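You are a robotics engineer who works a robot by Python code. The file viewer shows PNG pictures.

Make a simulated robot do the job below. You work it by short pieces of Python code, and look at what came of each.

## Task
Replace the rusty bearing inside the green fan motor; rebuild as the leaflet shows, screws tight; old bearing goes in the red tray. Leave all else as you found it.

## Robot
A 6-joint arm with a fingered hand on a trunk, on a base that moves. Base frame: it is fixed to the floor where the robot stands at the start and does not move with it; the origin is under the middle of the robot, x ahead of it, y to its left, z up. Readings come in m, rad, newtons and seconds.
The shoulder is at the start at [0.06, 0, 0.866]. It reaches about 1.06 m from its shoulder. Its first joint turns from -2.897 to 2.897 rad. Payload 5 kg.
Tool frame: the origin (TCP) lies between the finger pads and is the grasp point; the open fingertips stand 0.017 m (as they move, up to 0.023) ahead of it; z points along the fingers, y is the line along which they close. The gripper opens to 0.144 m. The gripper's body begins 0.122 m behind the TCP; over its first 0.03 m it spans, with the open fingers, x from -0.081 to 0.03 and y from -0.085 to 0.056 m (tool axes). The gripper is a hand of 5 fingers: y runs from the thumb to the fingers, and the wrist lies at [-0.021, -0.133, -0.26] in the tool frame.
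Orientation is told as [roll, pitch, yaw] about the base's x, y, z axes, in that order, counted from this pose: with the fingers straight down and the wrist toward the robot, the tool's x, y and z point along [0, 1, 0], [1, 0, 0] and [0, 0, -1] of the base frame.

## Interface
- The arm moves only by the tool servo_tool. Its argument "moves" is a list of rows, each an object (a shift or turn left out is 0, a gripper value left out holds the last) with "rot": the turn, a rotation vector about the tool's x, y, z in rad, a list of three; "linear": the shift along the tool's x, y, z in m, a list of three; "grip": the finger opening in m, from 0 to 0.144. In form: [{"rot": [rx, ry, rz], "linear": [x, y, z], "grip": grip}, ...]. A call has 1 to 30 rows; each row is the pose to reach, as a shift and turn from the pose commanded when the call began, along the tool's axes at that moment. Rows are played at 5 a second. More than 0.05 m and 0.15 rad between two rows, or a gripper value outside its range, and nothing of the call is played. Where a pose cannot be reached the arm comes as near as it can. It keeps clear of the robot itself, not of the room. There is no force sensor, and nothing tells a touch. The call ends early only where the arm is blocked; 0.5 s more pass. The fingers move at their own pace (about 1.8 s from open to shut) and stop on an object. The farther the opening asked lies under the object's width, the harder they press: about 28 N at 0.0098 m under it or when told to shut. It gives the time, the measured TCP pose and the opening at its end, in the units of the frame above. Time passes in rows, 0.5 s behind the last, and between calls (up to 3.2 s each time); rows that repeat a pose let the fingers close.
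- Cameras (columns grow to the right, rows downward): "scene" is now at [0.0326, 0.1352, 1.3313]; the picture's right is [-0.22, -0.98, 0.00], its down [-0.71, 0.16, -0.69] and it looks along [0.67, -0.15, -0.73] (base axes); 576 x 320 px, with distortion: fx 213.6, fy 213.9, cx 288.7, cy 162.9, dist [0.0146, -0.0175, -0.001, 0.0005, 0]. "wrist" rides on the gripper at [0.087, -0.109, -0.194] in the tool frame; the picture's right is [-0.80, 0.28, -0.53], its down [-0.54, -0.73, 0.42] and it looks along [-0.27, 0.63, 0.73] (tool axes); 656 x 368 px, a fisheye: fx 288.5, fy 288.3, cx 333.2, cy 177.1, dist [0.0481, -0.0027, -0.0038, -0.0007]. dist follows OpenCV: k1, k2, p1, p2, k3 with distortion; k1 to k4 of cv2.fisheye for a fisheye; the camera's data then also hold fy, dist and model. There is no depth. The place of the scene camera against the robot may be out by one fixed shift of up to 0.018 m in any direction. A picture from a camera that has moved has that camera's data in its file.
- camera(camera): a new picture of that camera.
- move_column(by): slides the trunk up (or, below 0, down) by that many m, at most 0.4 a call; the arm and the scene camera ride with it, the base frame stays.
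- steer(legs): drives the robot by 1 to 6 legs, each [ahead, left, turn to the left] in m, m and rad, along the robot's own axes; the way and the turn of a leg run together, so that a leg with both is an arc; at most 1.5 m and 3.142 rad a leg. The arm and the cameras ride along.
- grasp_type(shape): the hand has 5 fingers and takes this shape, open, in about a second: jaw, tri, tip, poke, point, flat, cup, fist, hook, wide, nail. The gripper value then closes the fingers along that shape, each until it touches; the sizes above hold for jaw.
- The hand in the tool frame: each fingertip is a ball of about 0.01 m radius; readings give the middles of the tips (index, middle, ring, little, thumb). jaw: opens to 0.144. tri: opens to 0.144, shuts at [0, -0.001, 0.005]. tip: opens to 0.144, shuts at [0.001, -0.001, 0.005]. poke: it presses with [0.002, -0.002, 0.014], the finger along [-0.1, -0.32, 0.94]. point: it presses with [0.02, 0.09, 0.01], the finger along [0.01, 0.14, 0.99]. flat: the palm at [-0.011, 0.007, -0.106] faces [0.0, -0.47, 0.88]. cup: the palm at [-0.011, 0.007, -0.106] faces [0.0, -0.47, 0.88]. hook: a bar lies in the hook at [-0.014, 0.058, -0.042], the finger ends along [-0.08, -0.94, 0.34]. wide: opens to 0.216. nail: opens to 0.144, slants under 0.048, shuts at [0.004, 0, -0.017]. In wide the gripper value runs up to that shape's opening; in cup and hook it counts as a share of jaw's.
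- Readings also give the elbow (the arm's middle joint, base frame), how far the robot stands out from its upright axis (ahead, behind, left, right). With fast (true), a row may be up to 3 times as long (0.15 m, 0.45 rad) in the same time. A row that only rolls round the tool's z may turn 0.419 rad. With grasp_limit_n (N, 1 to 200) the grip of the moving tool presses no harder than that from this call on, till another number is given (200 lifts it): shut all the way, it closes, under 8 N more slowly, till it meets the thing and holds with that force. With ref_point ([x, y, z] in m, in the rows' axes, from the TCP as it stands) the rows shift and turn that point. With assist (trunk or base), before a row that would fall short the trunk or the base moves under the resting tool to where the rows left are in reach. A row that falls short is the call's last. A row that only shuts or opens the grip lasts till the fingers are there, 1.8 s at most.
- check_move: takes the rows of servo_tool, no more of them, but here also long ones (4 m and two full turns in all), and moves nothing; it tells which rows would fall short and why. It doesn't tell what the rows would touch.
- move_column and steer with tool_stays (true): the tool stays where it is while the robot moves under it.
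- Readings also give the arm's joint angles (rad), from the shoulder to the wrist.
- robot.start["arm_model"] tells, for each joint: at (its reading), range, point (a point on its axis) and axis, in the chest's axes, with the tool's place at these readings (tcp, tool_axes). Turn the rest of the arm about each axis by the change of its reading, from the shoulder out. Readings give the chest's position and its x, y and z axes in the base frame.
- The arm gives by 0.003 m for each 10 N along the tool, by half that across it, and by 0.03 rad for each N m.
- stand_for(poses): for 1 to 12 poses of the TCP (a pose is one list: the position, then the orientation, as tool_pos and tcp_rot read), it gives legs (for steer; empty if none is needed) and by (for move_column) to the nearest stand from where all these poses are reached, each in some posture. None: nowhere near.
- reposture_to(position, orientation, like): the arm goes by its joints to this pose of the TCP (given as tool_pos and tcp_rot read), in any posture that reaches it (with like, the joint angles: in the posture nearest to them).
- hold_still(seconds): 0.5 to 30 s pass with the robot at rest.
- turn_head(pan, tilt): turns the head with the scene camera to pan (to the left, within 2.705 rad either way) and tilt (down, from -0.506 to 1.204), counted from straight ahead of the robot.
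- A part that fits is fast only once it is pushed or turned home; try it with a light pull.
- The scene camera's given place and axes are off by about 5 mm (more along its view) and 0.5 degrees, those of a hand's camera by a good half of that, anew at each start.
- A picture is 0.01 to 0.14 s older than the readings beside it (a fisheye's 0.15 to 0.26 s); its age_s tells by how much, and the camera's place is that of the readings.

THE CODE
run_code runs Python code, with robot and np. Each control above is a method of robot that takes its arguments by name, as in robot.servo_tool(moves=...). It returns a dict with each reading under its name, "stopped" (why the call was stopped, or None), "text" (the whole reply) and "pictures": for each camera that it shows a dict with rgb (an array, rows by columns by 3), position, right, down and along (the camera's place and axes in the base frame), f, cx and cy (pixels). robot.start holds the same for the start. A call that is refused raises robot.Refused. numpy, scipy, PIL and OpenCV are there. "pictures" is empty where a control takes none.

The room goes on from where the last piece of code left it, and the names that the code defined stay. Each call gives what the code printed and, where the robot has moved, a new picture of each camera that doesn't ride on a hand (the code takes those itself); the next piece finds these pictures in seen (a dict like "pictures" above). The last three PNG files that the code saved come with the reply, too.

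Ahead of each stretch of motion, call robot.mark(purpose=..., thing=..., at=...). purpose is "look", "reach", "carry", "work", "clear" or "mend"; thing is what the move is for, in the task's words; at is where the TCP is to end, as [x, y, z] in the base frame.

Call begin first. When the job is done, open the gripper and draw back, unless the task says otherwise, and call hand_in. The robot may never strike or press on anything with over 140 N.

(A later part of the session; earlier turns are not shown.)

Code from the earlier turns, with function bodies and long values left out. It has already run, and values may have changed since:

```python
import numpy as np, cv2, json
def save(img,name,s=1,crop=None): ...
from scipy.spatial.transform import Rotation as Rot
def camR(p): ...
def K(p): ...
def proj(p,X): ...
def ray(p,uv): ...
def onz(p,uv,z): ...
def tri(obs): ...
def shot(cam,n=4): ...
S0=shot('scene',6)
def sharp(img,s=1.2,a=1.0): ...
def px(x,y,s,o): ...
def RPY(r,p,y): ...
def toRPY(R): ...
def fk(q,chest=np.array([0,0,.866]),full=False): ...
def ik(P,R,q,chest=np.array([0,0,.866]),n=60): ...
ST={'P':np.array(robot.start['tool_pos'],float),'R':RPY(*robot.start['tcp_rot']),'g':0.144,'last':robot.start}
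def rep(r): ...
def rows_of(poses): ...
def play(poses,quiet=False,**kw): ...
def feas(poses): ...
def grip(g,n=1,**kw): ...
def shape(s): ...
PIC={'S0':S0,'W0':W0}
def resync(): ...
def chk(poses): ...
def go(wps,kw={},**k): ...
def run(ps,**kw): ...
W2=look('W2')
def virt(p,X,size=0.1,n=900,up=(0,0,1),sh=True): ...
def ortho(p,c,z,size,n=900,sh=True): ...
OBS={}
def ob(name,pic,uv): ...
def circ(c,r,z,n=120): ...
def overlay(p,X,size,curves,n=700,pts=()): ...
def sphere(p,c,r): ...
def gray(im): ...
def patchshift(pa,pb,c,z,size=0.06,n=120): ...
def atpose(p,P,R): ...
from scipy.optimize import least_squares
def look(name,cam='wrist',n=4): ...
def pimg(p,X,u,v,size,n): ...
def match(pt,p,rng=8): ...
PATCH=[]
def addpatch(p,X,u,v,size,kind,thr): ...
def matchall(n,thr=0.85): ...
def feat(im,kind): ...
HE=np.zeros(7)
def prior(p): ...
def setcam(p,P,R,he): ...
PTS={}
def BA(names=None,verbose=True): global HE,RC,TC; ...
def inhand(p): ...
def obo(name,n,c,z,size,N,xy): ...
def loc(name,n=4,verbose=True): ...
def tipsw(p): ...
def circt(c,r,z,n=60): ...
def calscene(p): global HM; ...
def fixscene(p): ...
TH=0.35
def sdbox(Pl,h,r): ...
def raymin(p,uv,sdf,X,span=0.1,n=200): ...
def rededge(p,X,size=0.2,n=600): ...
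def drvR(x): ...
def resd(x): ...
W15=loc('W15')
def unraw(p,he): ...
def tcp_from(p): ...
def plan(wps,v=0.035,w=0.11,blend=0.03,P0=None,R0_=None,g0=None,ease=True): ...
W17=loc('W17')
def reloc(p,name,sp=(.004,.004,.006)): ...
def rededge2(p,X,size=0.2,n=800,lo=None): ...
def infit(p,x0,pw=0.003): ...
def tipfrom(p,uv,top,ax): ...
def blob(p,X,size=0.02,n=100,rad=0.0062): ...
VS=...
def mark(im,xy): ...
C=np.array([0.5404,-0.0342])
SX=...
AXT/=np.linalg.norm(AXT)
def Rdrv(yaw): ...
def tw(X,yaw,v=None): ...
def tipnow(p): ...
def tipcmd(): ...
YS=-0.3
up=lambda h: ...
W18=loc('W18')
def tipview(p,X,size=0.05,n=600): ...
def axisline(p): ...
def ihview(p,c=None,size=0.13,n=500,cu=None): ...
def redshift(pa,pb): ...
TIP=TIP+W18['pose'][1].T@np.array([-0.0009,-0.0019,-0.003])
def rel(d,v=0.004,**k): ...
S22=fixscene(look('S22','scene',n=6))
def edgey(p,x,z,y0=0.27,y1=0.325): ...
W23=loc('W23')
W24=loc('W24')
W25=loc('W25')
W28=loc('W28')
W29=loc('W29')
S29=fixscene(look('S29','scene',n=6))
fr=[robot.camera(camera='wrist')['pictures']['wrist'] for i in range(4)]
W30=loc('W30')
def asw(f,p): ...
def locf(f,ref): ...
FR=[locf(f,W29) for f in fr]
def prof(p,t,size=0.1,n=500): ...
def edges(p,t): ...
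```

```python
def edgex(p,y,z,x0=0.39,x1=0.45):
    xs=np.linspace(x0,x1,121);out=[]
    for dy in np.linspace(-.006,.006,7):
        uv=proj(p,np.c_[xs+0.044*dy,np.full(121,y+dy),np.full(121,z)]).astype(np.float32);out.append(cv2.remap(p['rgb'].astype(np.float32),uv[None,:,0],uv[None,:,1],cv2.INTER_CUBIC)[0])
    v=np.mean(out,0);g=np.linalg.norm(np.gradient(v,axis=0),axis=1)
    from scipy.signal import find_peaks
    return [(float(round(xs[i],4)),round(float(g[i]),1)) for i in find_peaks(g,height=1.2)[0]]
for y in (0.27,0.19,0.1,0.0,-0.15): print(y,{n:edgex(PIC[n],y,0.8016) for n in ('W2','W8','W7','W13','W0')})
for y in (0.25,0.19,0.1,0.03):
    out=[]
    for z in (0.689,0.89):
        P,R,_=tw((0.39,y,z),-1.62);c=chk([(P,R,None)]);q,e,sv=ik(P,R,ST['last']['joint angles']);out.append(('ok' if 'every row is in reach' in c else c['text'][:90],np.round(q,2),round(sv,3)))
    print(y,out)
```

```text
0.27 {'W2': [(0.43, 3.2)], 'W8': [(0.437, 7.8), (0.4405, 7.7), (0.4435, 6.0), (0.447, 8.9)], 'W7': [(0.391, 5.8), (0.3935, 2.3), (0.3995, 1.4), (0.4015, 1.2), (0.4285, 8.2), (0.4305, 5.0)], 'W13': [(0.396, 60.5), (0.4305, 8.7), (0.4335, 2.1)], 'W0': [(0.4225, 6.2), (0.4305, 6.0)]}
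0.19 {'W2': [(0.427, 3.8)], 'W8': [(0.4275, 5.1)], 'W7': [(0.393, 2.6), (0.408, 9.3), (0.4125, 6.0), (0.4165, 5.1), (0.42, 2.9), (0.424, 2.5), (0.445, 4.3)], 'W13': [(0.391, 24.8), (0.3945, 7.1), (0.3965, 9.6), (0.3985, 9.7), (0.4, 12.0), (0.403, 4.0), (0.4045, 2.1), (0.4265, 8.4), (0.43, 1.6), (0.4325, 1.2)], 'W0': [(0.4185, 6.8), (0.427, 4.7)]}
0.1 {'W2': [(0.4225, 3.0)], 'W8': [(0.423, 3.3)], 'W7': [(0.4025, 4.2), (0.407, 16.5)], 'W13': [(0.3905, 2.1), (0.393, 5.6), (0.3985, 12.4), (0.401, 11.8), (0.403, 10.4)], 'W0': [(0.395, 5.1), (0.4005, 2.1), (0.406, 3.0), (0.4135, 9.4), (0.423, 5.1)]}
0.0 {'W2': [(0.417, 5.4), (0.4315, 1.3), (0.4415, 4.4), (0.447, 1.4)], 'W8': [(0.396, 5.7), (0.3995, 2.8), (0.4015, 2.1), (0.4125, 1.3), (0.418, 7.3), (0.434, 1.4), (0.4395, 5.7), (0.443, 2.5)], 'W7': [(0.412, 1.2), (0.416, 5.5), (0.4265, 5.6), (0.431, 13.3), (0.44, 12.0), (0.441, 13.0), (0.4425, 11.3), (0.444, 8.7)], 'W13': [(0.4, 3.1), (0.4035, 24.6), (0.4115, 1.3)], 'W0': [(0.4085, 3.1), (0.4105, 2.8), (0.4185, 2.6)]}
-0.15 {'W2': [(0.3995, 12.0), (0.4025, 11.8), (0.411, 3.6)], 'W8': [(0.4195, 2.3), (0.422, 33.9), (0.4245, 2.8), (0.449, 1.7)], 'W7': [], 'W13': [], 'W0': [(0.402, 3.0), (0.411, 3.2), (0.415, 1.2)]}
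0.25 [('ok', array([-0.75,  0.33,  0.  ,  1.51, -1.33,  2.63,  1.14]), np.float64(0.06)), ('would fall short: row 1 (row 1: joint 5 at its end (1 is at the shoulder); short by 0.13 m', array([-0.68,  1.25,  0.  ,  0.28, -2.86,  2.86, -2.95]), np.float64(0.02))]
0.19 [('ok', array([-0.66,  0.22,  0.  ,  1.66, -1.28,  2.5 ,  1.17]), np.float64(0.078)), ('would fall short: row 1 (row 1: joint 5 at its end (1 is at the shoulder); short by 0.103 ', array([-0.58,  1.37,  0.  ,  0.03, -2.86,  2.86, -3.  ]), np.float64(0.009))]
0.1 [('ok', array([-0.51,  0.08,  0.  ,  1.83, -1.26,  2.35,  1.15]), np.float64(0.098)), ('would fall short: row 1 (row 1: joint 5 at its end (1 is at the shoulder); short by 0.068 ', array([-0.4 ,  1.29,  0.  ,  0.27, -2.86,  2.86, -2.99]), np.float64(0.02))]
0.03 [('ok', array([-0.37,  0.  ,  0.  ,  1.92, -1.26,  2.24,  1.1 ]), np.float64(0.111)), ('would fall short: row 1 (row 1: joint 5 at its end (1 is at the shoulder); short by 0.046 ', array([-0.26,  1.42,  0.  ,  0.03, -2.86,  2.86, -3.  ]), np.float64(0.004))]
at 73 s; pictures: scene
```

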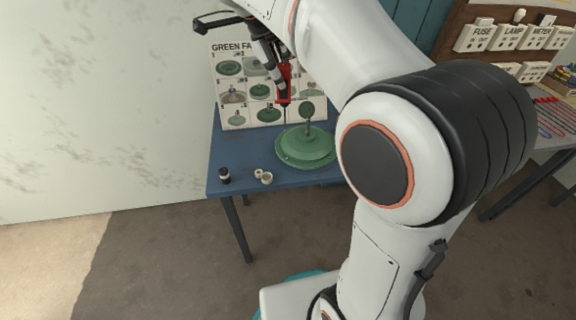

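```python
YF=-1.62
robot.mark(purpose='mend',thing='red screwdriver: set its direction switch back',at=list(map(float,tw((0.3995,0.05,0.689),YF)[0])))
T0=tipcmd()
wps=[tw(T0+up(.03),YS,0.02),tw((0.52,0.075,0.882),-0.6),tw((0.378,0.06,0.865),-0.98),tw((0.378,0.05,0.74),-1.5),tw((0.381,0.05,0.689),YF,0.02)]
ps=plan(wps,blend=0.035,v=0.04,w=0.125);print(len(ps),feas(ps));print(chk(ps)['text'])
r=run(ps)
W31=loc('W31');print('tip',tipnow(W31))
S31=fixscene(look('S31','scene',n=6))
save(sharp(W31['rgb']),'a.png',2.2)
save(np.hstack([ihview(W30),ihview(W31),overlay(S31,(0.39,0.05,0.78),0.2,[axisline(W31)],500)]),'b.png')
```

```text
17 (np.float64(8.972036779356638e-06), np.float64(0.08546887125835957), np.float64(0.1491105516524378), array([-0.4213, -0.0036,  0.    ,  1.9236, -1.2609,  2.2761,  1.1209]))
every row is in reach
fingertips at the last pose, as now bent (base frame): [[0.39, 0.022, 0.857], [0.368, 0.022, 0.865], [0.381, 0.055, 0.965], [0.368, 0.057, 0.978], [0.383, 0.079, 0.862]]
t 76.6 pos [0.3838, 0.0481, 0.8656] rot [-0.36, -0.001, -1.615] w 0.0348 | err mm [ 2.6 -1.1  0.4] mrad [0. 1. 5.] stopped None
W31 0 pose [0.3835 0.0479 0.8651] [-0.3603 -0.0015 -1.6158] vs cmd [ 2.3 -1.3 -0.1] [-0.5  1.6  4.2]
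tip [0.383  0.0486 0.6889]
at 77 s; pictures: scene, a.png, b.png
```

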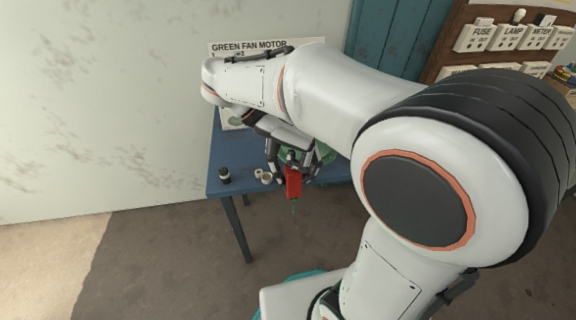

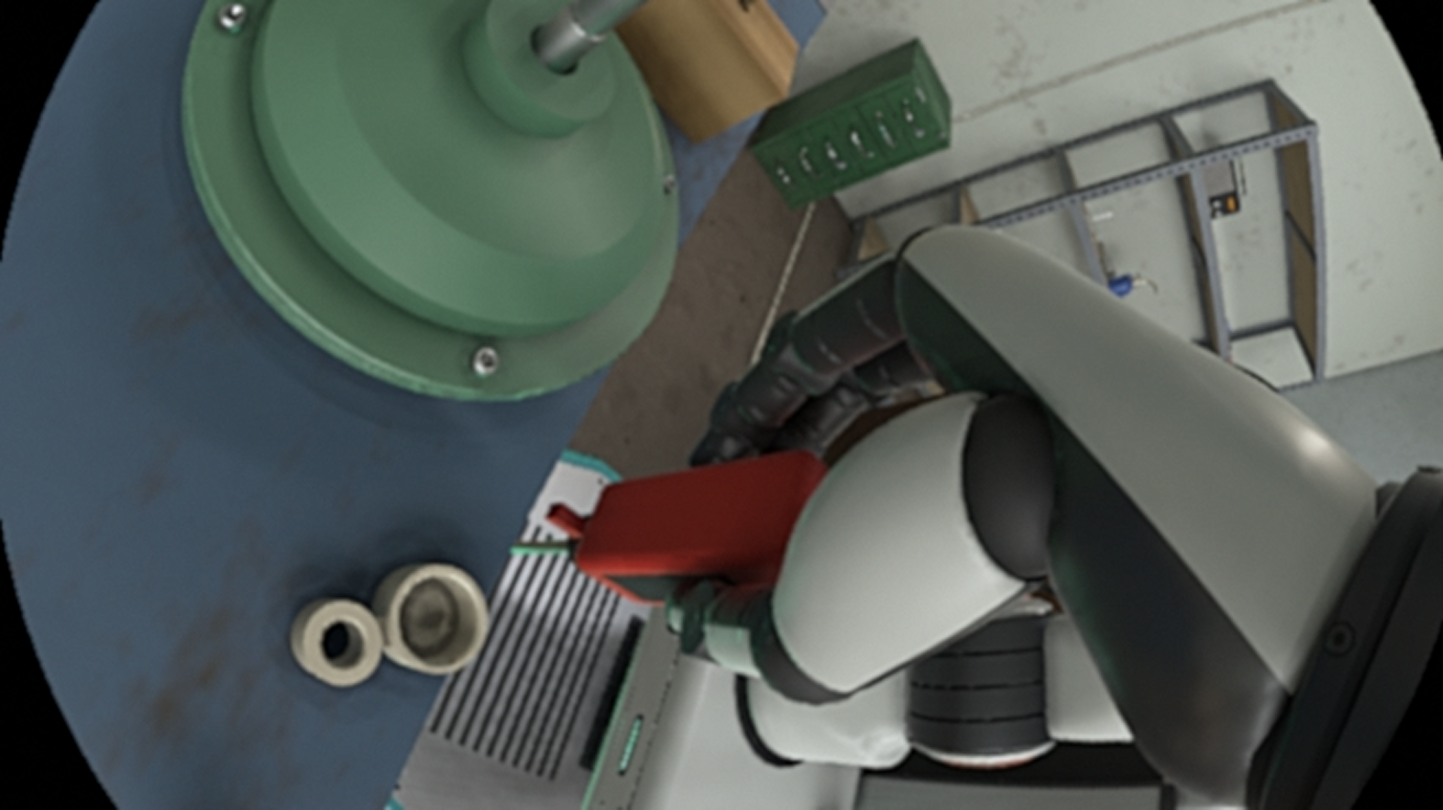

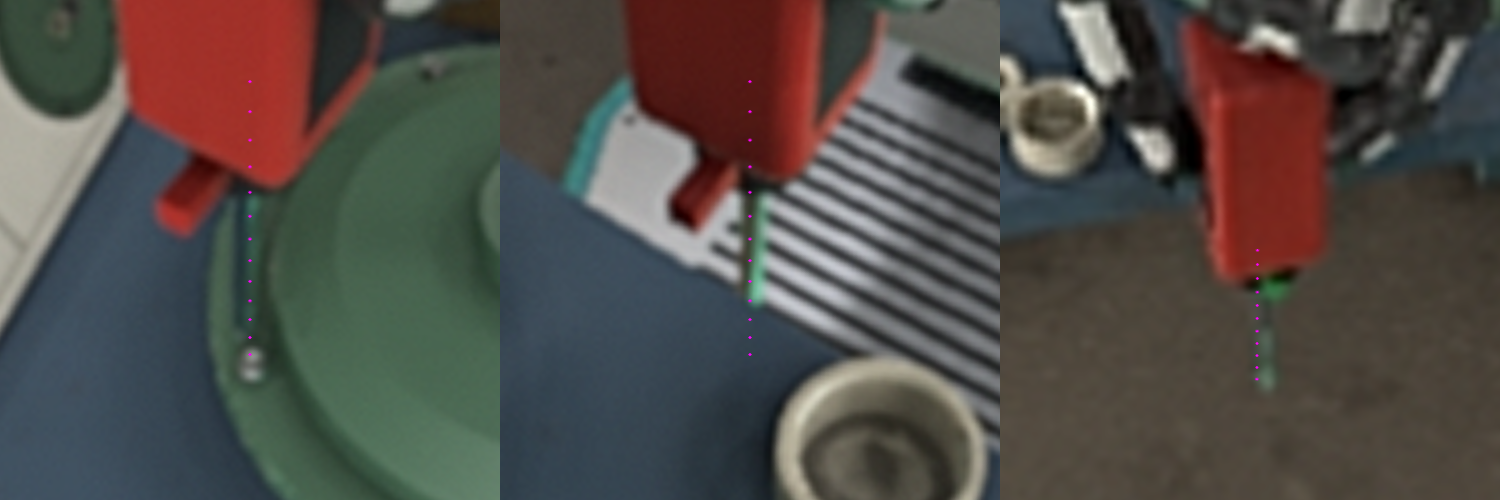

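```python
print(W31['tips'][[0,1,4]]*1000,edges(W30,.115),edges(W31,.115))
def ihback(p,x,y): return virt(inhand(p),TIP-AXT*0.055,0.13,500,up=-AXT)[1](x,y)
print('nub end',[onz(W31,ihback(W31,189,217),z)[0] for z in (0.792,0.795)])
print('nub end W23',[onz(W23,ihback(W23,195,195),z)[0] for z in (0.792,0.795)],'W24',[onz(W24,ihback(W24,165,225),z)[0] for z in (0.792,0.795)])
print(edgex(W31,0.09,0.8016),edgex(W31,0.0,0.8016))
save(np.hstack([virt(inhand(p),(0,0,0.0),0.11,500,up=-AXT)[0] for p in (W17,W25,W31)]),'a.png')
save(virt(S31,(0.39,0.05,0.87),0.22,800)[0],'b.png')
```

```text
[[ 11.7  25.2   5.9]
 [-12.1  27.4   5. ]
 [ -1.1 -29.9   3.4]] (np.float64(-26.79597653602668), np.float64(14.60835692987652)) (np.float64(-25.521639832974884), np.float64(14.785113798104987))
nub end [array([0.4107, 0.0507, 0.792 ]), array([0.4124, 0.0521, 0.795 ])]
nub end W23 [array([0.5711, 0.3577, 0.792 ]), array([0.5697, 0.3595, 0.795 ])] W24 [array([0.572 , 0.3486, 0.792 ]), array([0.5707, 0.3503, 0.795 ])]
[(0.3935, 25.0), (0.396, 29.5), (0.3995, 28.3), (0.402, 31.3), (0.406, 31.3), (0.4085, 33.6), (0.412, 33.4), (0.4145, 31.5), (0.4185, 34.4), (0.421, 35.6), (0.4245, 35.5), (0.4275, 2.3), (0.4285, 2.4), (0.4335, 1.2), (0.435, 1.5), (0.441, 1.3), (0.4425, 2.9), (0.446, 2.7), (0.447, 3.1)] [(0.423, 4.6), (0.4335, 2.2), (0.4355, 1.7), (0.4385, 2.8)]
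at 77 s; pictures: a.png, b.png
```

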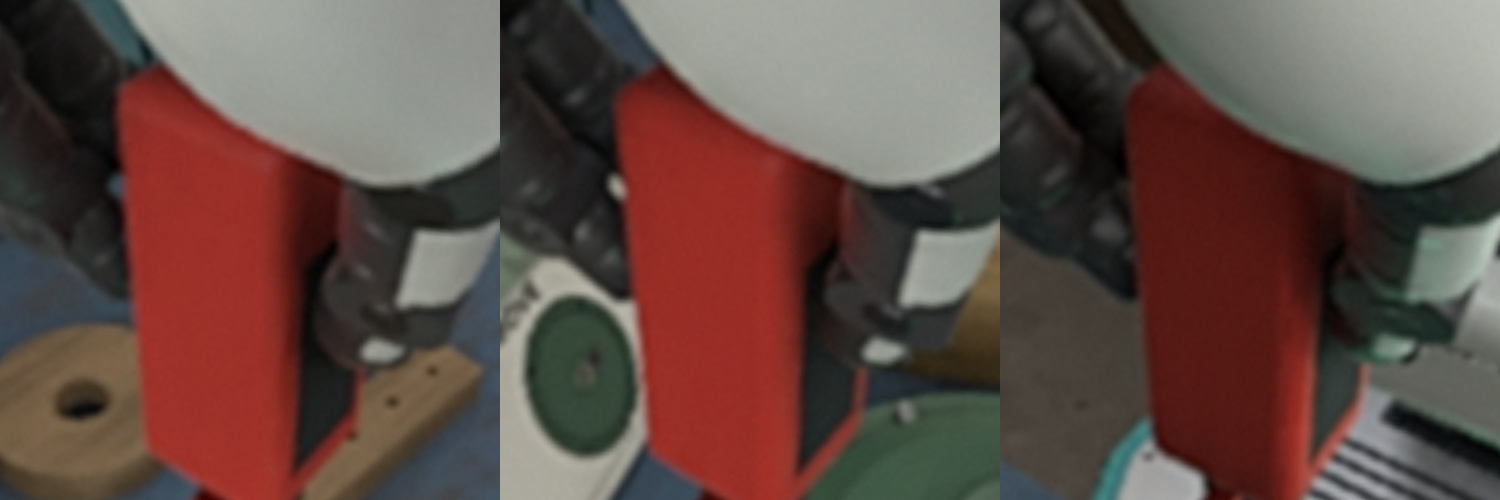

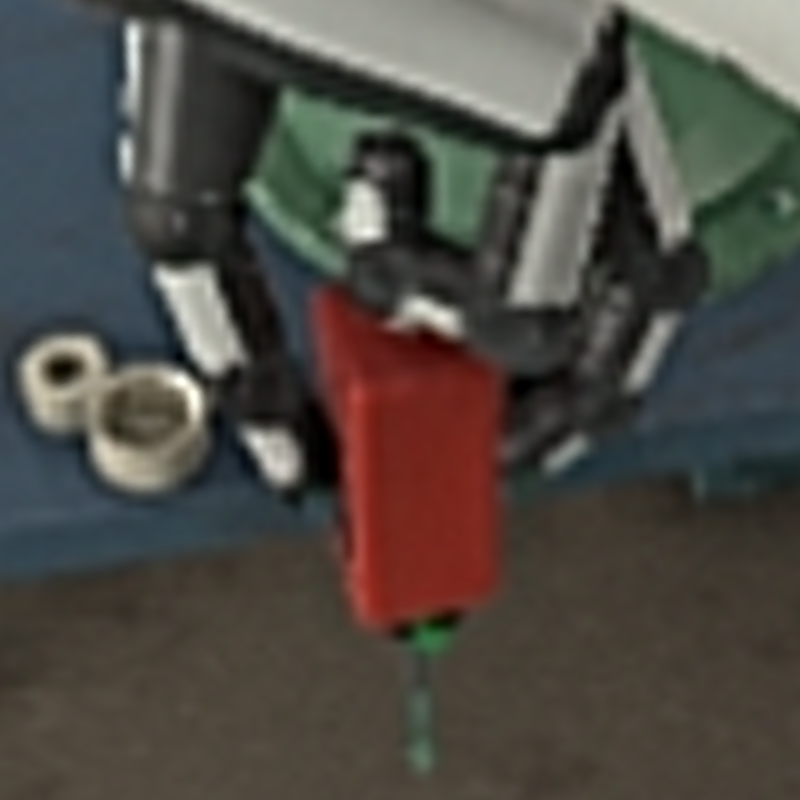

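```python
for pt in PATCH:
    if pt['kind']=='t':
        uv,m=match(pt,W31,rng=12)
        if m>0.6: print(pt['X'],round(m,2),np.round(uv-proj(W31,pt['X'])[0],1));pt['obs']['W31']=uv if m>0.75 else None
        if pt['obs'].get('W31',0) is None: pt['obs'].pop('W31')
save(np.hstack([mark(ortho(W31,SX[k],SX[k][2],0.024,300)[0],(150,150)) for k in 'ABD']+[mark(ortho(W31,C,0.884,0.08,300)[0],(150,150))]),'a.png')
save(np.hstack([ortho(p,(0.54,0.16),0.8016,0.24,600)[0] for p in (W2,W31)]),'b.png')
```

```text
at 77 s; pictures: a.png, b.png
```

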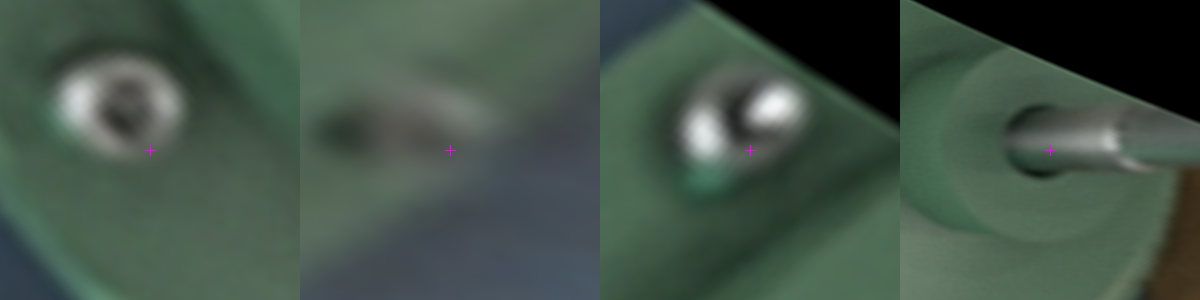

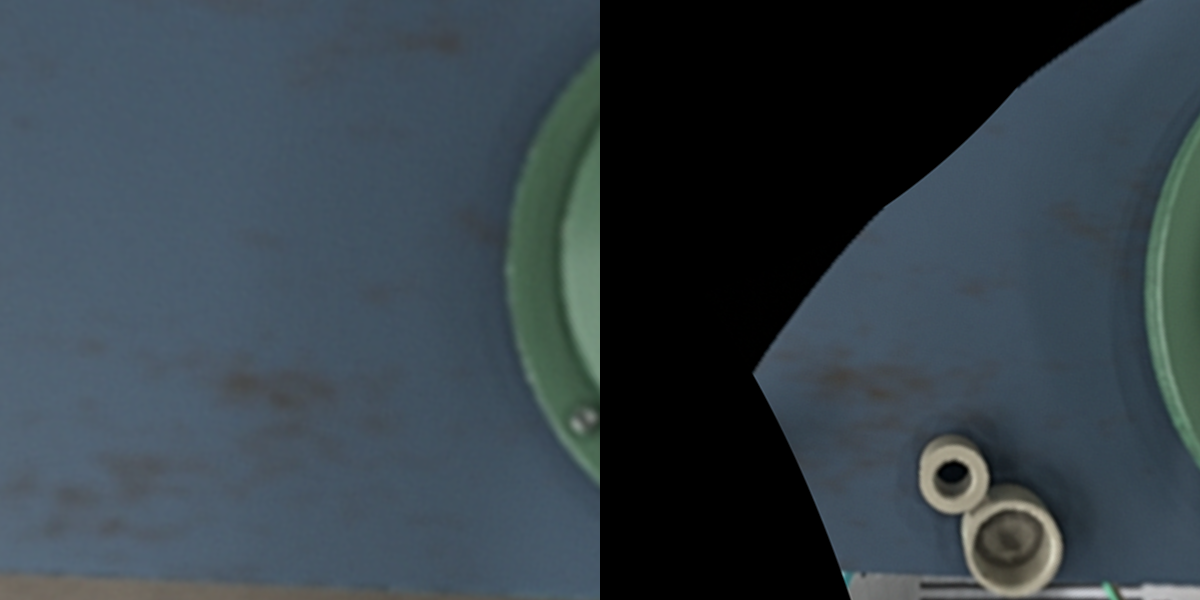

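```python
bko=ortho(W2,(0.54,0.16),0.8016,0.24,600)[1]
for xy in [(283,392),(378,294),(460,222),(240,385)]:
    addpatch(W2,bko(*xy),(0,-1,0),(-1,0,0),0.026,'t',0.002)
for n in PIC:
    if n[0]=='W' and n!='W31': matchall(n)
for pt in PATCH[-4:]:
    uv,m=match(pt,W31,rng=12);print(pt['X'],m,len(pt['obs']))
    if m>0.65: pt['obs']['W31']=uv
for k in 'ABCD': OBS['s'+k]={}
for k,ns in VS.items():
    for n in ns:
        if k!='C': ob('s'+k,n,proj(PIC[n],blob(PIC[n],SX[k]))[0])
obo('sA','W31',SX['A'],SX['A'][2],0.024,300,(122,106));obo('sD','W31',SX['D'],SX['D'][2],0.024,300,(143,117))
USE={'sA','sB','sD'}
for n in ('W19','W20','W21','W22','W26','W27','W28','W29','W23','W24'): PIC[n]['use']=False
_matchall=matchall
BA();print({k:v['X'] for k,v in PTS.items()})
print([np.round(proj(W31,pt['X'])[0]-pt['obs']['W31'],2) for pt in PATCH if 'W31' in pt['obs']],[np.round(proj(W31,PTS[k]['X'])[0]-OBS[k]['W31'],2) for k in ('sA','sD')])
print('nub end',[onz(W31,ihback(W31,189,217),z)[0] for z in (0.792,0.795)],edgex(W31,0.0,0.8016),edgex(W2,0.0,0.8016))
```

```text
[0.503  0.1666 0.8016] 0.9102779030799866 22
[0.5422 0.1286 0.8016] 0.8802158236503601 21
[0.571  0.0958 0.8016] 0.898824155330658 19
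[0.5058 0.1838 0.8016] 0 16
W0 51 d [-0.5 -0.2  0.1 -0.2 -0.1  0.9] vs cmd [-0.1 -0.2 -0.7] [-0.2 -0.2 -0.1]
W2 58 d [ 0.1  0.1  0.  -3.   2.   0.6] vs cmd [ 0.1 -0.   0.1] [-4.4  4.  -0.5]
W3 64 d [ 0.2 -1.2  0.7  1.1  2.9 -0. ] vs cmd [ 1.7 -1.9  1.9] [ 4.5  4.2 -0.2]
W4 64 d [ 0.1 -0.7 -1.   0.4 -0.1 -0.3] vs cmd [ 1.9 -1.9  0.1] [ 2.6  1.  -0.5]
W5 70 d [ 0.2  0.1 -0.6  0.2 -0.7 -0.9] vs cmd [ 1.2 -2.5  0.2] [ 0.9 -2.2 -0.2]
W6 45 d [ 0.2 -0.1  0.4 -1.3 -1.3 -0.9] vs cmd [ 1.3 -0.2  2.2] [2.1 1.6 4.2]
W7 44 d [-0.2  0.9 -0.4  1.  -0.8  0.3] vs cmd [ 0.5 -0.3  0.7] [ 4.9 -0.   4.7]
W8 72 d [ 0.5  0.6  0.4  0.3 -1.1  0.4] vs cmd [ 1.7 -0.1  0.1] [-0.6 -4.6 -0.1]
W9 48 d [-0.5  0.2  0.8  0.6  3.4  0.6] vs cmd [ 1.  -0.5  2. ] [ 3.2  1.7 -3.1]
W10 47 d [ 0.2  0.4  0.1  0.1 -0.1 -0.2] vs cmd [ 1.4 -0.6  0.4] [ 3.  -1.7 -2.7]
W11 48 d [-0.5  0.1  0.3  0.3 -0.1  0.1] vs cmd [ 0.6 -1.   0.3] [ 2.9 -2.1 -3.7]
W12 29 d [ 0.2  0.4  0.3 -1.3 -0.5 -0.9] vs cmd [ 0.5 -0.7  1.3] [2.7 1.9 1.8]
W13 24 d [ 0.1 -0.4  0.   0.7 -0.9 -1.7] vs cmd [ 0.4 -0.8  0.5] [4.4 1.  1.8]
W14 51 d [-0.4  0.5  0.1  2.  -0.3  0.3] vs cmd [ 1.7 -1.5 -0.4] [ 1.  -2.2  2.7]
W16 42 d [ 0.1 -0.2  0.2  0.6  0.6  0.6] vs cmd [ 1.5 -2.6  0.8] [ 5.1 -0.7  0.8]
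W17 55 d [ 0.1  0.3 -0.8  0.8 -0.5  0.9] vs cmd [ 1.5 -2.9  0.4] [5.3 0.2 1. ]
W18 47 d [ 0.1  0.1 -0.9 -0.6 -0.2  1.3] vs cmd [ 1.3 -0.8  0.2] [ 1.2 -2.9  6.8]
W25 47 d [-0.  -1.   0.4 -0.4 -0.1  0.1] vs cmd [ 0.7 -2.8  0.6] [-0.8 -0.6  2.5]
W30 47 d [ 0.1  0.3 -0.  -0.6 -1.   0.9] vs cmd [ 0.4 -1.3  0.6] [-0.5 -1.1  3. ]
W31 5 d [-0.5  0.   0.2  0.   0.1 -0.9] vs cmd [ 1.8 -1.3  0.1] [-0.4  1.7  3.3]
HE mm/mrad [ 0.97  2.76  1.71 -3.65 -1.25  0.51 -0.44] +- [0.64 0.65 1.11 0.86 0.96 1.36 0.96] table 0.8002 +- 0.0012 median res 0.22874528701072688
{'sA': array([0.4853, 0.0441, 0.8423]), 'sB': array([ 0.4631, -0.0913,  0.844 ]), 'sD': array([0.6202, 0.0223, 0.8442])}
[array([-0.06,  0.01]), array([0.09, 0.02]), array([-0.02, -0.07])] [array([0.27, 0.09]), array([-0.16,  0.26])]
nub end [array([0.41  , 0.0505, 0.792 ]), array([0.4117, 0.0518, 0.795 ])] [(0.422, 4.5), (0.4335, 1.8), (0.4375, 2.8)] [(0.418, 5.4), (0.433, 1.2), (0.443, 4.5), (0.4485, 1.4)]
at 77 s; pictures: none, as the robot has not moved
```

```python
P=ST['P'].copy()
r=go([(P+[0.009,0,0],None,None,0.006),(P+[0.0185,0,0],None,None,0.003)],blend=0)
W32=loc('W32');W32['use']=False
S32=fixscene(look('S32','scene',n=6))
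save(np.hstack([ihview(W31),ihview(W32),virt(S31,(0.39,0.05,0.8),0.12,500)[0],virt(S32,(0.4085,0.05,0.8),0.12,500)[0]]),'b.png')
```

```text
t 78.3 pos [0.3997, 0.0484, 0.8662] rot [-0.364, -0.002, -1.616] w 0.0346 | err mm [-0.  -0.8  1. ] mrad [-1.  5.  4.] stopped None
W32 5 pose [0.3991 0.049  0.865 ] [-0.3644 -0.0017 -1.6148] vs cmd [-0.7 -0.2 -0.2] [-0.4  5.7  5.1]
at 78 s; pictures: scene, b.png
```

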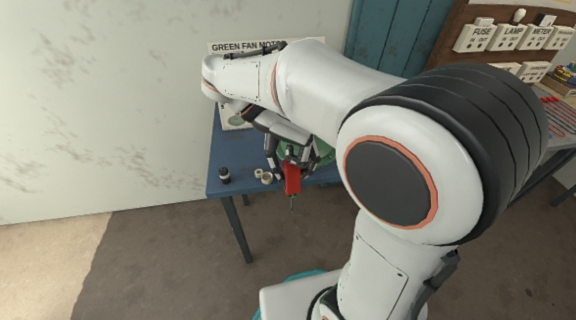

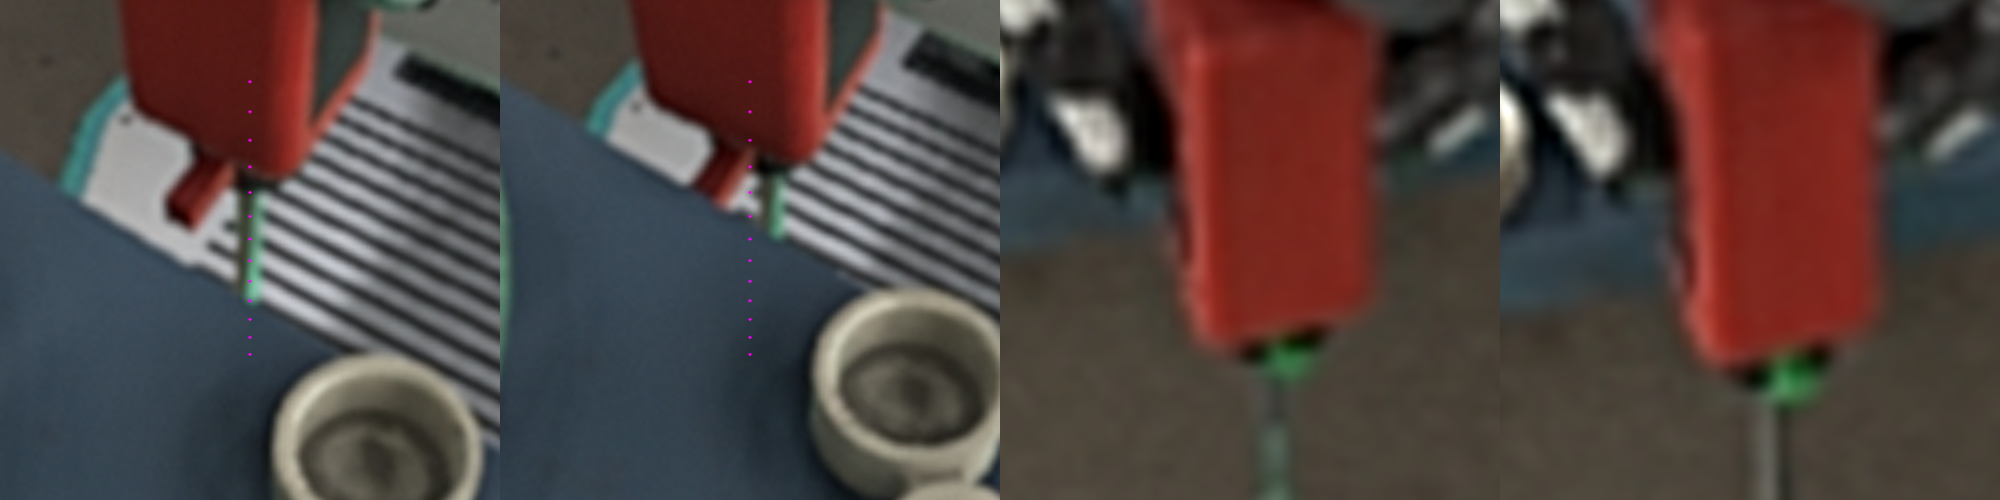

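```python
r=rel([0.0045,0,0],v=0.003);print(r['fingertips'])
W33=loc('W33');W33['use']=False
S33=fixscene(look('S33','scene',n=4))
save(np.hstack([ihview(W32),ihview(W33),virt(S33,(0.41,0.05,0.8),0.12,500)[0]]),'b.png')
```

```text
t 79.1 pos [0.4046, 0.0477, 0.8669] rot [-0.361, -0.002, -1.616] w 0.0346 | err mm [ 0.4 -1.5  1.7] mrad [-1.  2.  4.] stopped None
[[0.0117, 0.0252, 0.0059], [-0.0114, 0.0284, 0.0049], [-0.0358, -0.0069, -0.0932], [-0.0531, -0.0082, -0.1007], [-0.0031, -0.0306, 0.0038]]
W33 5 pose [0.4038 0.0493 0.8647] [-0.3629 -0.0016 -1.6139] vs cmd [-0.4  0.1 -0.4] [-0.4  4.1  6.1]
at 79 s; pictures: scene, b.png
```

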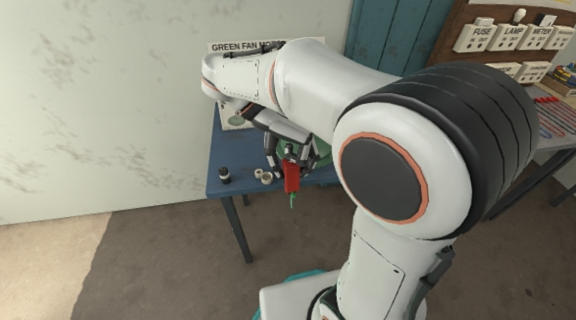

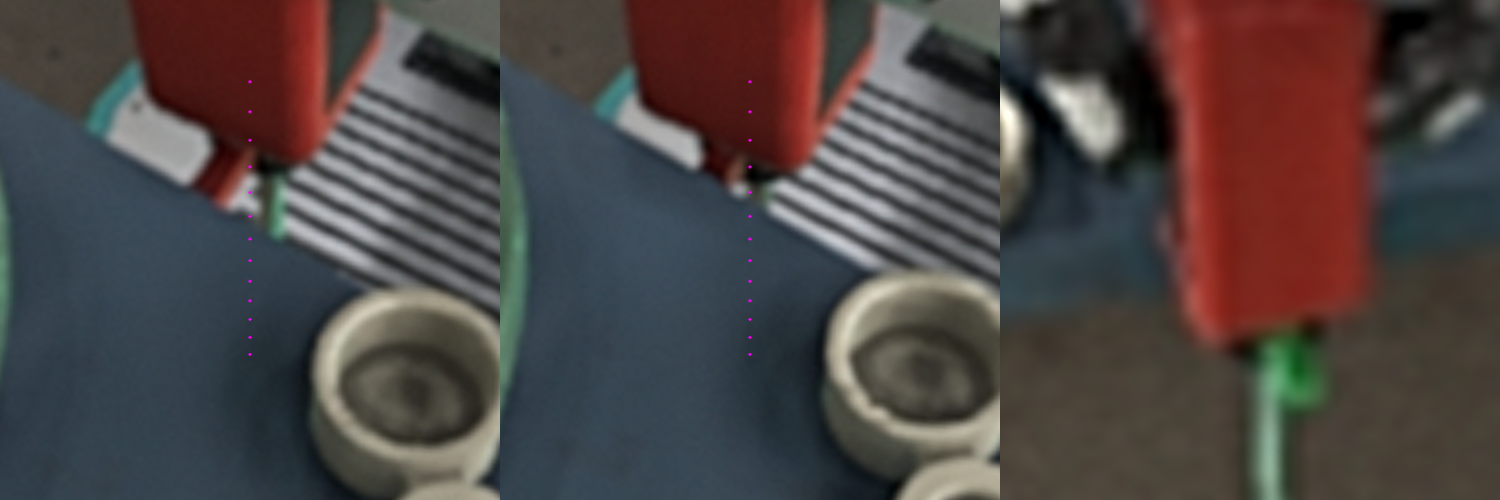

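```python
dHE=HE[:3]-np.array([0.97,1.08,0.32])*1e-3
TIP=TIP+dHE
def remap_screws():
    for k,ns in VS.items():
        ob_=[(PIC[n],proj(PIC[n],blob(PIC[n],[SX[k][0],SX[k][1],0.8435]))[0]) for n in ns]
        X,e=tri(ob_);print(k,X,np.abs(e).max(),np.mean([onz(p,uv,0.8435)[0] for p,uv in ob_],0));SX[k]=np.mean([onz(p,uv,0.8435)[0] for p,uv in ob_],0)
reloc(W15,'W15');remap_screws()
robot.mark(purpose='carry',thing='red screwdriver to the far left cover screw',at=list(map(float,tw(SX['D']+up(.012),YS)[0])))
wps=[tw((0.379,0.05,0.70),YF,0.015),tw((0.376,0.05,0.75),-1.5),tw((0.376,0.06,0.875),-0.95),tw((0.52,0.075,0.888),-0.6),tw(SX['D']+up(.045),YS),tw(SX['D']+up(.012),YS,0.018)]
r=go(wps,blend=0.03,v=0.04,w=0.125);print(r['fingertips'])
W34=loc('W34');print('off',(tipnow(W34)-SX['D'])*1000)
DS=calscene(S0);[fixscene(PIC[n]) for n in PIC if n[0]=='S' and n!='S0']
S34=fixscene(look('S34','scene',n=8))
save(np.hstack([tipview(W34,SX['D'],0.06,700),overlay(S34,SX['D']+up(.04),0.16,[axisline(W34)],700,[SX['D']])]),'b.png')
save(np.hstack([ihview(W25),ihview(W34)]),'a.png')
```

```text
A [0.4851 0.0441 0.8433] 0.4 [0.485  0.0441 0.8435]
B [ 0.4631 -0.0913  0.8439] 0.2 [ 0.4631 -0.0914  0.8435]
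C [ 0.5965 -0.1133  0.8493] 0.7 [ 0.5989 -0.1143  0.8435]
D [0.6207 0.0224 0.8433] 0.4 [0.6206 0.0224 0.8435]
t 83.2 pos [0.622, 0.0233, 1.0328] rot [-0.362, -0.001, -0.298] w 0.0356 | err mm [ 2.1 -0.1 -0.2] mrad [-3.  1.  2.] stopped None
[[0.0117, 0.0252, 0.0059], [-0.0114, 0.0284, 0.0049], [-0.0358, -0.0069, -0.0932], [-0.0531, -0.0082, -0.1007], [-0.001, -0.0304, 0.0037]]
W34 49 pose [0.622  0.0224 1.0343] [-0.3622 -0.0028 -0.2973] vs cmd [ 2.1 -0.9  1.3] [-3.8 -0.8  2.7]
off [ 2.2203 -1.6118 13.326 ]
[-11.1   6.2  -7.1  -2.3   2.9  -1.2] 7 0.13723065915017685
[-8.8  4.3 -6.7 -2.2  6.6  2.6] 75 0.04904991711433837
[-8.8  4.3 -6.8 -2.2  6.5  2.5] 75 0.04930850356511485
at 83 s; pictures: scene, b.png, a.png
```

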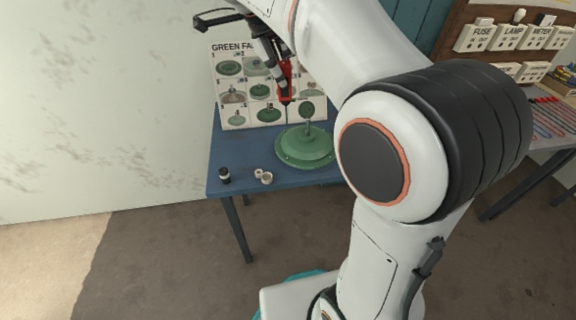

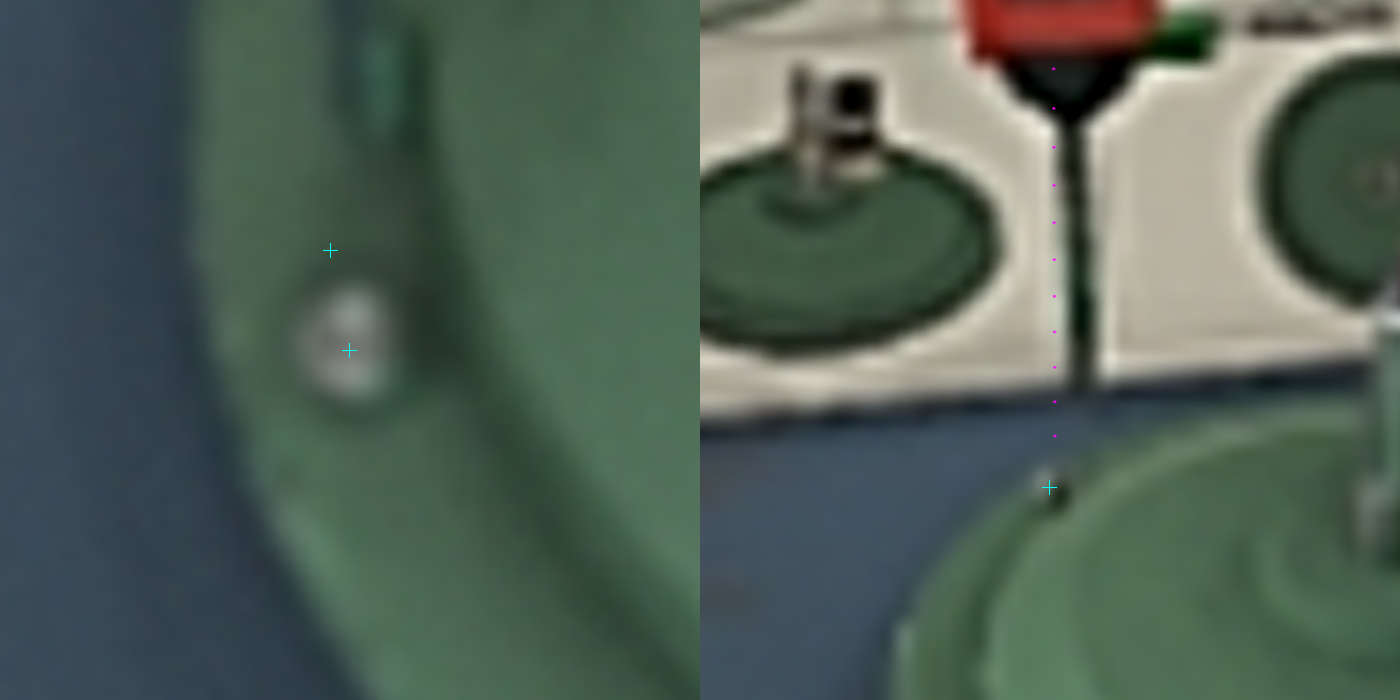

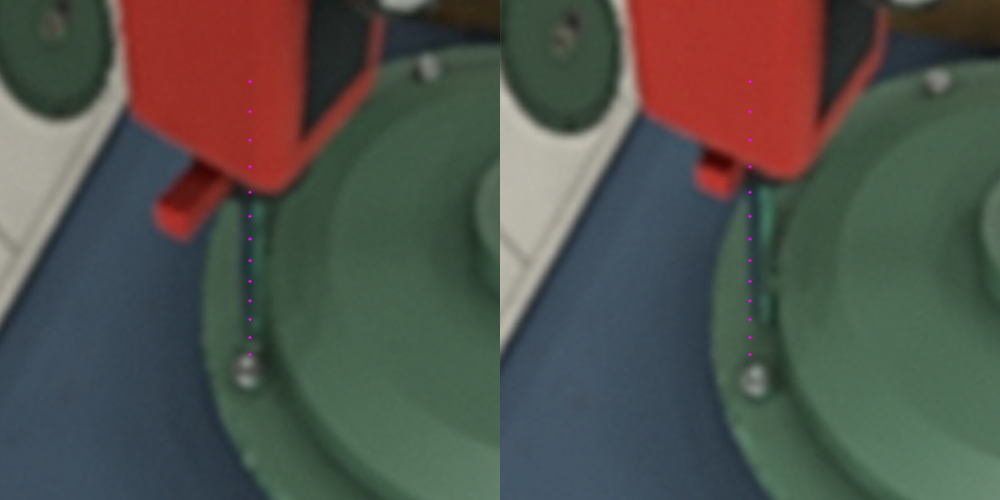

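```python
from scipy.ndimage import map_coordinates as mc
LD=0.2205;hb=0.0195;LB=0.104
def dframe(tip,ax,tw_=0):
    z=ax/np.linalg.norm(ax);y=np.array([0,1.,0]);y-=z*(y@z);y/=np.linalg.norm(y);x=np.cross(y,z)
    return tip-z*LD,np.c_[x,y,z]@Rot.from_euler('z',tw_).as_matrix()
h2=hb-0.0008
EDG=[((h2,h2,0.008),(h2,h2,0.098),14),((h2,0.014,LB-.001),(h2,-0.012,LB-.001),6),((0.011,-h2,LB-.001),(-0.012,-h2,LB-.001),5),
((0.0115,-hb,0.036),(0.0115,-hb,0.084),8),((0.008,-hb,0.090),(-0.006,-hb,0.090),3),((0.014,h2,0.001),(0.002,h2,0.001),4),((-h2,-h2,0.088),(-h2,-h2,0.098),2),((0.0085,-hb,0.029),(0.003,-hb,0.029),2)]
ES=np.concatenate([np.linspace(a,b,n) for a,b,n in EDG]);ET=np.concatenate([np.tile((np.array(b)-a)/np.linalg.norm(np.array(b)-a),(n,1)) for a,b,n in EDG])
def redmap(p):
    f=p['rgb'].astype(float);return cv2.GaussianBlur(f[...,0]-f[...,1]*0.5-f[...,2]*0.5,(0,0),0.5)
def emeas(p,pose,bias=None,rng=4.):
    q=inhand(p);o,Rr=pose;uv=proj(q,o+ES@Rr.T);t=proj(q,o+(ES+ET*1e-3)@Rr.T)-uv;t/=np.linalg.norm(t,axis=1)[:,None];nn=np.c_[t[:,1],-t[:,0]]
    R_=redmap(p);s=np.arange(-rng,rng+.01,.1);out=[];w=[]
    for i in range(len(uv)):
        c=uv[i]+(0 if bias is None else bias[i]*nn[i]);v=np.mean([mc(R_,(c+s[:,None]*nn[i]+k*t[i]).T[::-1],order=3,mode='nearest',prefilter=False) for k in (-1,0,1)],0)
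        g=np.gradient(v)*(1 if bias is None else SG[i]);
        if bias is None: g=np.abs(g)
        j=int(np.argmax(g));m=(np.abs(s-s[j])<1.6);ww=np.clip(g-0.5*g[j],0,None)*m
        out.append(c+nn[i]*(ww@s)/max(ww.sum(),1e-9));w.append(np.gradient(v)[j]*10)
    return np.array(out),nn,uv,np.array(w)
REF=dframe(TIP,AXT,-0.01)
m,nn,uv,w=emeas(W18,REF,rng=3.5);BIAS=((m-uv)*nn).sum(1);SG=np.sign(w);print(np.round(BIAS,1));print(np.round(w))
def track(p,pose,show=False):
    q=inhand(p)
    for rng in (6.,3.,2.):
        m,nn,uv,w=emeas(p,pose,BIAS,rng);ok=np.abs(w)>5
        def mk(d):
            Rr=Rot.from_rotvec(d[3:]).as_matrix()@pose[1];return pose[0]+pose[1][:,2]*.045+d[:3]-Rr[:,2]*.045,Rr
        def res(d):
            o,Rr=mk(d);e=((proj(q,o+ES@Rr.T)-m)*nn).sum(1)+BIAS
            g=(o+Rr[:,2]*.045)-(REF[0]+REF[1][:,2]*.045)
            return np.r_[e*ok/0.12,g[1]/0.0007,d[3:]/0.1]
        s=least_squares(res,np.zeros(6),x_scale=[1e-3]*3+[1e-2]*3,loss='cauchy',f_scale=2);pose=mk(s.x)
    return pose,np.median(np.abs(s.fun))
def tipof(pose): return pose[0]+pose[1][:,2]*LD
pose=REF
for n in ('W17','W18','W21','W22','W23','W25','W27','W29','W30','W31','W33','W34'):
    pose,e=track(PIC[n],pose);print(n,'dtip',np.round(REF[1].T@(tipof(pose)-TIP)*1000,1),'drot',np.round(Rot.from_matrix(REF[1].T@pose[1]).as_rotvec()*1000),round(e,2))
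DP=pose
ln=np.array([W34['pose'][0]+W34['pose'][1]@(tipof(DP)-DP[1][:,2]*t) for t in np.linspace(0,0.1,21)])
save(np.hstack([overlay(W34,SX['D']+up(.02),0.06,[ln],700,[SX['D']]),overlay(S34,SX['D']+up(.04),0.16,[ln],700,[SX['D']])]),'b.png')
```

```text
[-0.7 -0.7 -0.1 -0.4 -0.7 -0.7 -0.8 -0.1 -0.1 -0.8 -0.8 -0.7 -0.4 -0.2
 -2.3 -2.4 -2.4 -2.4 -2.2 -2.5 -2.5 -2.6 -2.7 -2.7 -2.7  1.   1.   1.2
  1.2  1.1  1.1  1.2  1.1 -3.  -2.8 -2.7 -0.3 -0.3 -0.  -2.2  2.5  2.5
 -2.4 -2.1]
[ 21.  21.  22.  22.  23.  25.  24.  24.  24.  27.  28.  27.  25.  25.
  30.  31.  31.  18.  12.  22.  26.  25.  24.  23.  22. -17. -17. -19.
 -20. -22. -22. -23. -24. -20. -22. -21. -17. -16. -12.  -2. -13. -14.
  10.   6.]
W17 dtip [-0.1  1.3 -0.9] drot [-11.  -6.  30.] 0.92
W18 dtip [ 0.5 -0.5 -0.2] drot [1. 1. 5.] 0.15
W21 dtip [ 0.3  0.  -0.1] drot [-2.  0.  8.] 0.49
W22 dtip [-1.8 -0.6 -0.7] drot [  0. -11.  -7.] 0.34
W23 dtip [-1.2  1.2 -0.8] drot [-13. -16.  28.] 0.87
W25 dtip [-1.3 -0.6 -0.2] drot [ -0. -11.   9.] 0.48
W27 dtip [-2.8  0.  -0.3] drot [ -4. -20.   7.] 0.57
W29 dtip [-3.1 -1.  -1.7] drot [ -1. -14. -96.] 0.86
W30 dtip [-2.4  3.2 -1.7] drot [-27. -19. -39.] 0.72
W31 dtip [-6.7  3.  -3.8] drot [-31. -44. -59.] 1.21
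W33 dtip [-12.3   1.2  -3. ] drot [-13. -65. -89.] 0.95
W34 dtip [-8.7  1.1 -2.3] drot [-13. -51. -76.] 0.76
at 83 s; pictures: b.png
```

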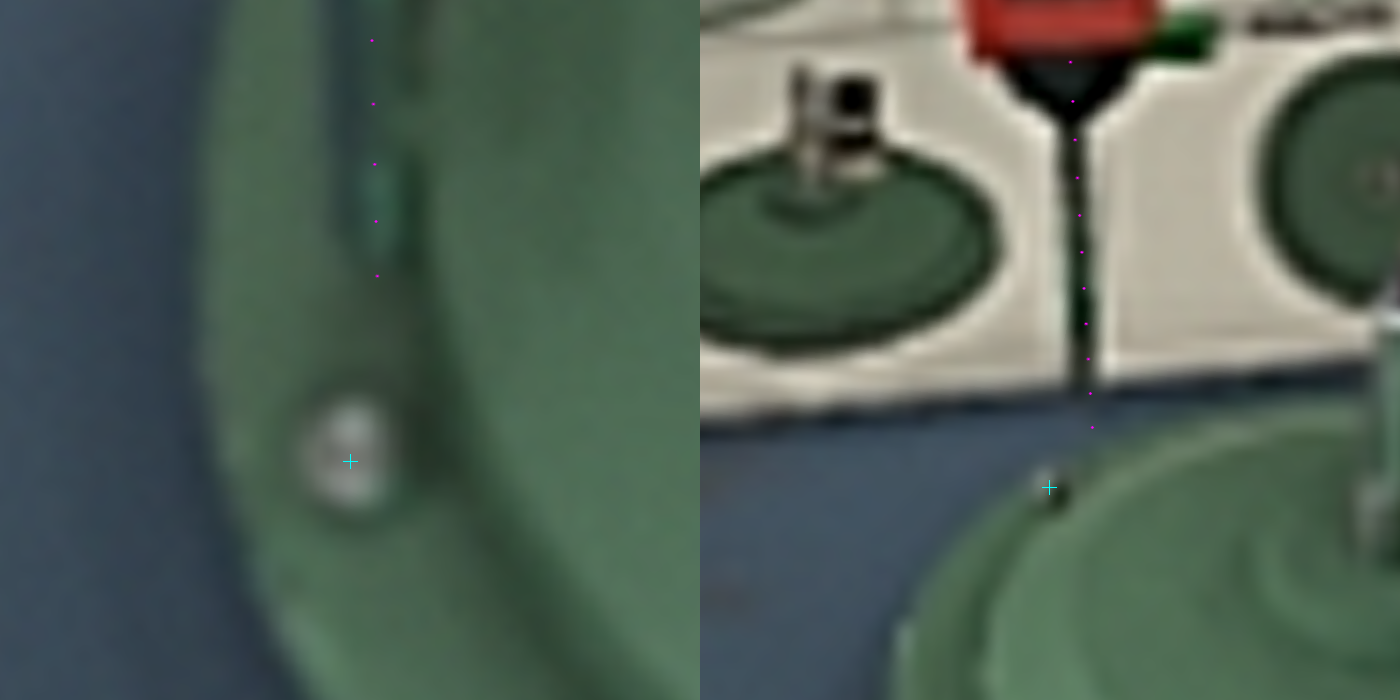

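```python
def usepose(pose,corr=(0,0,0)):
    global TIP,AXT,DP
    DP=pose;TIP=tipof(pose)+pose[1]@np.array(corr);AXT=pose[1][:,2].copy()
TCOR=(0.001,0,0)
def Rdrv(yaw):
    R=RPY(-TH,0,0);a=R@AXT;ax=np.cross(a,[0,0,-1.]);return Rot.from_euler('z',yaw).as_matrix()@Rot.from_rotvec(ax).as_matrix()@R
usepose(DP,TCOR)
robot.mark(purpose='work',thing='far left cover screw: unscrew',at=list(map(float,tw(SX['D'],YS)[0])))
r=go([tw(SX['D']+[-0.001,0.002,0.003],YS,0.006)],w=0.03)
W35=loc('W35');S35=fixscene(look('S35','scene',n=8));pz,e=track(W35,DP);usepose(pz,TCOR);print('off',(tipnow(W35)-SX['D'])*1000,e)
save(np.hstack([overlay(W35,SX['D']+up(.01),0.05,[axisline(W35)],700,[SX['D']]),overlay(S35,SX['D']+up(.03),0.12,[axisline(W35)],700,[SX['D']])]),'b.png')
```

```text
t 84.2 pos [0.6214, 0.0241, 1.0223] rot [-0.314, 0.014, -0.297] w 0.0356 | err mm [1.2 0.3 0.4] mrad [-5.  1.  3.] stopped None
W35 42 pose [0.6214 0.0223 1.023 ] [-0.3111  0.0129 -0.2976] vs cmd [ 1.2 -1.5  1.1] [-2.6 -0.9  2.1]
off [1.5114 0.6349 4.0401] 0.7381129699728497
at 84 s; pictures: scene, b.png
```

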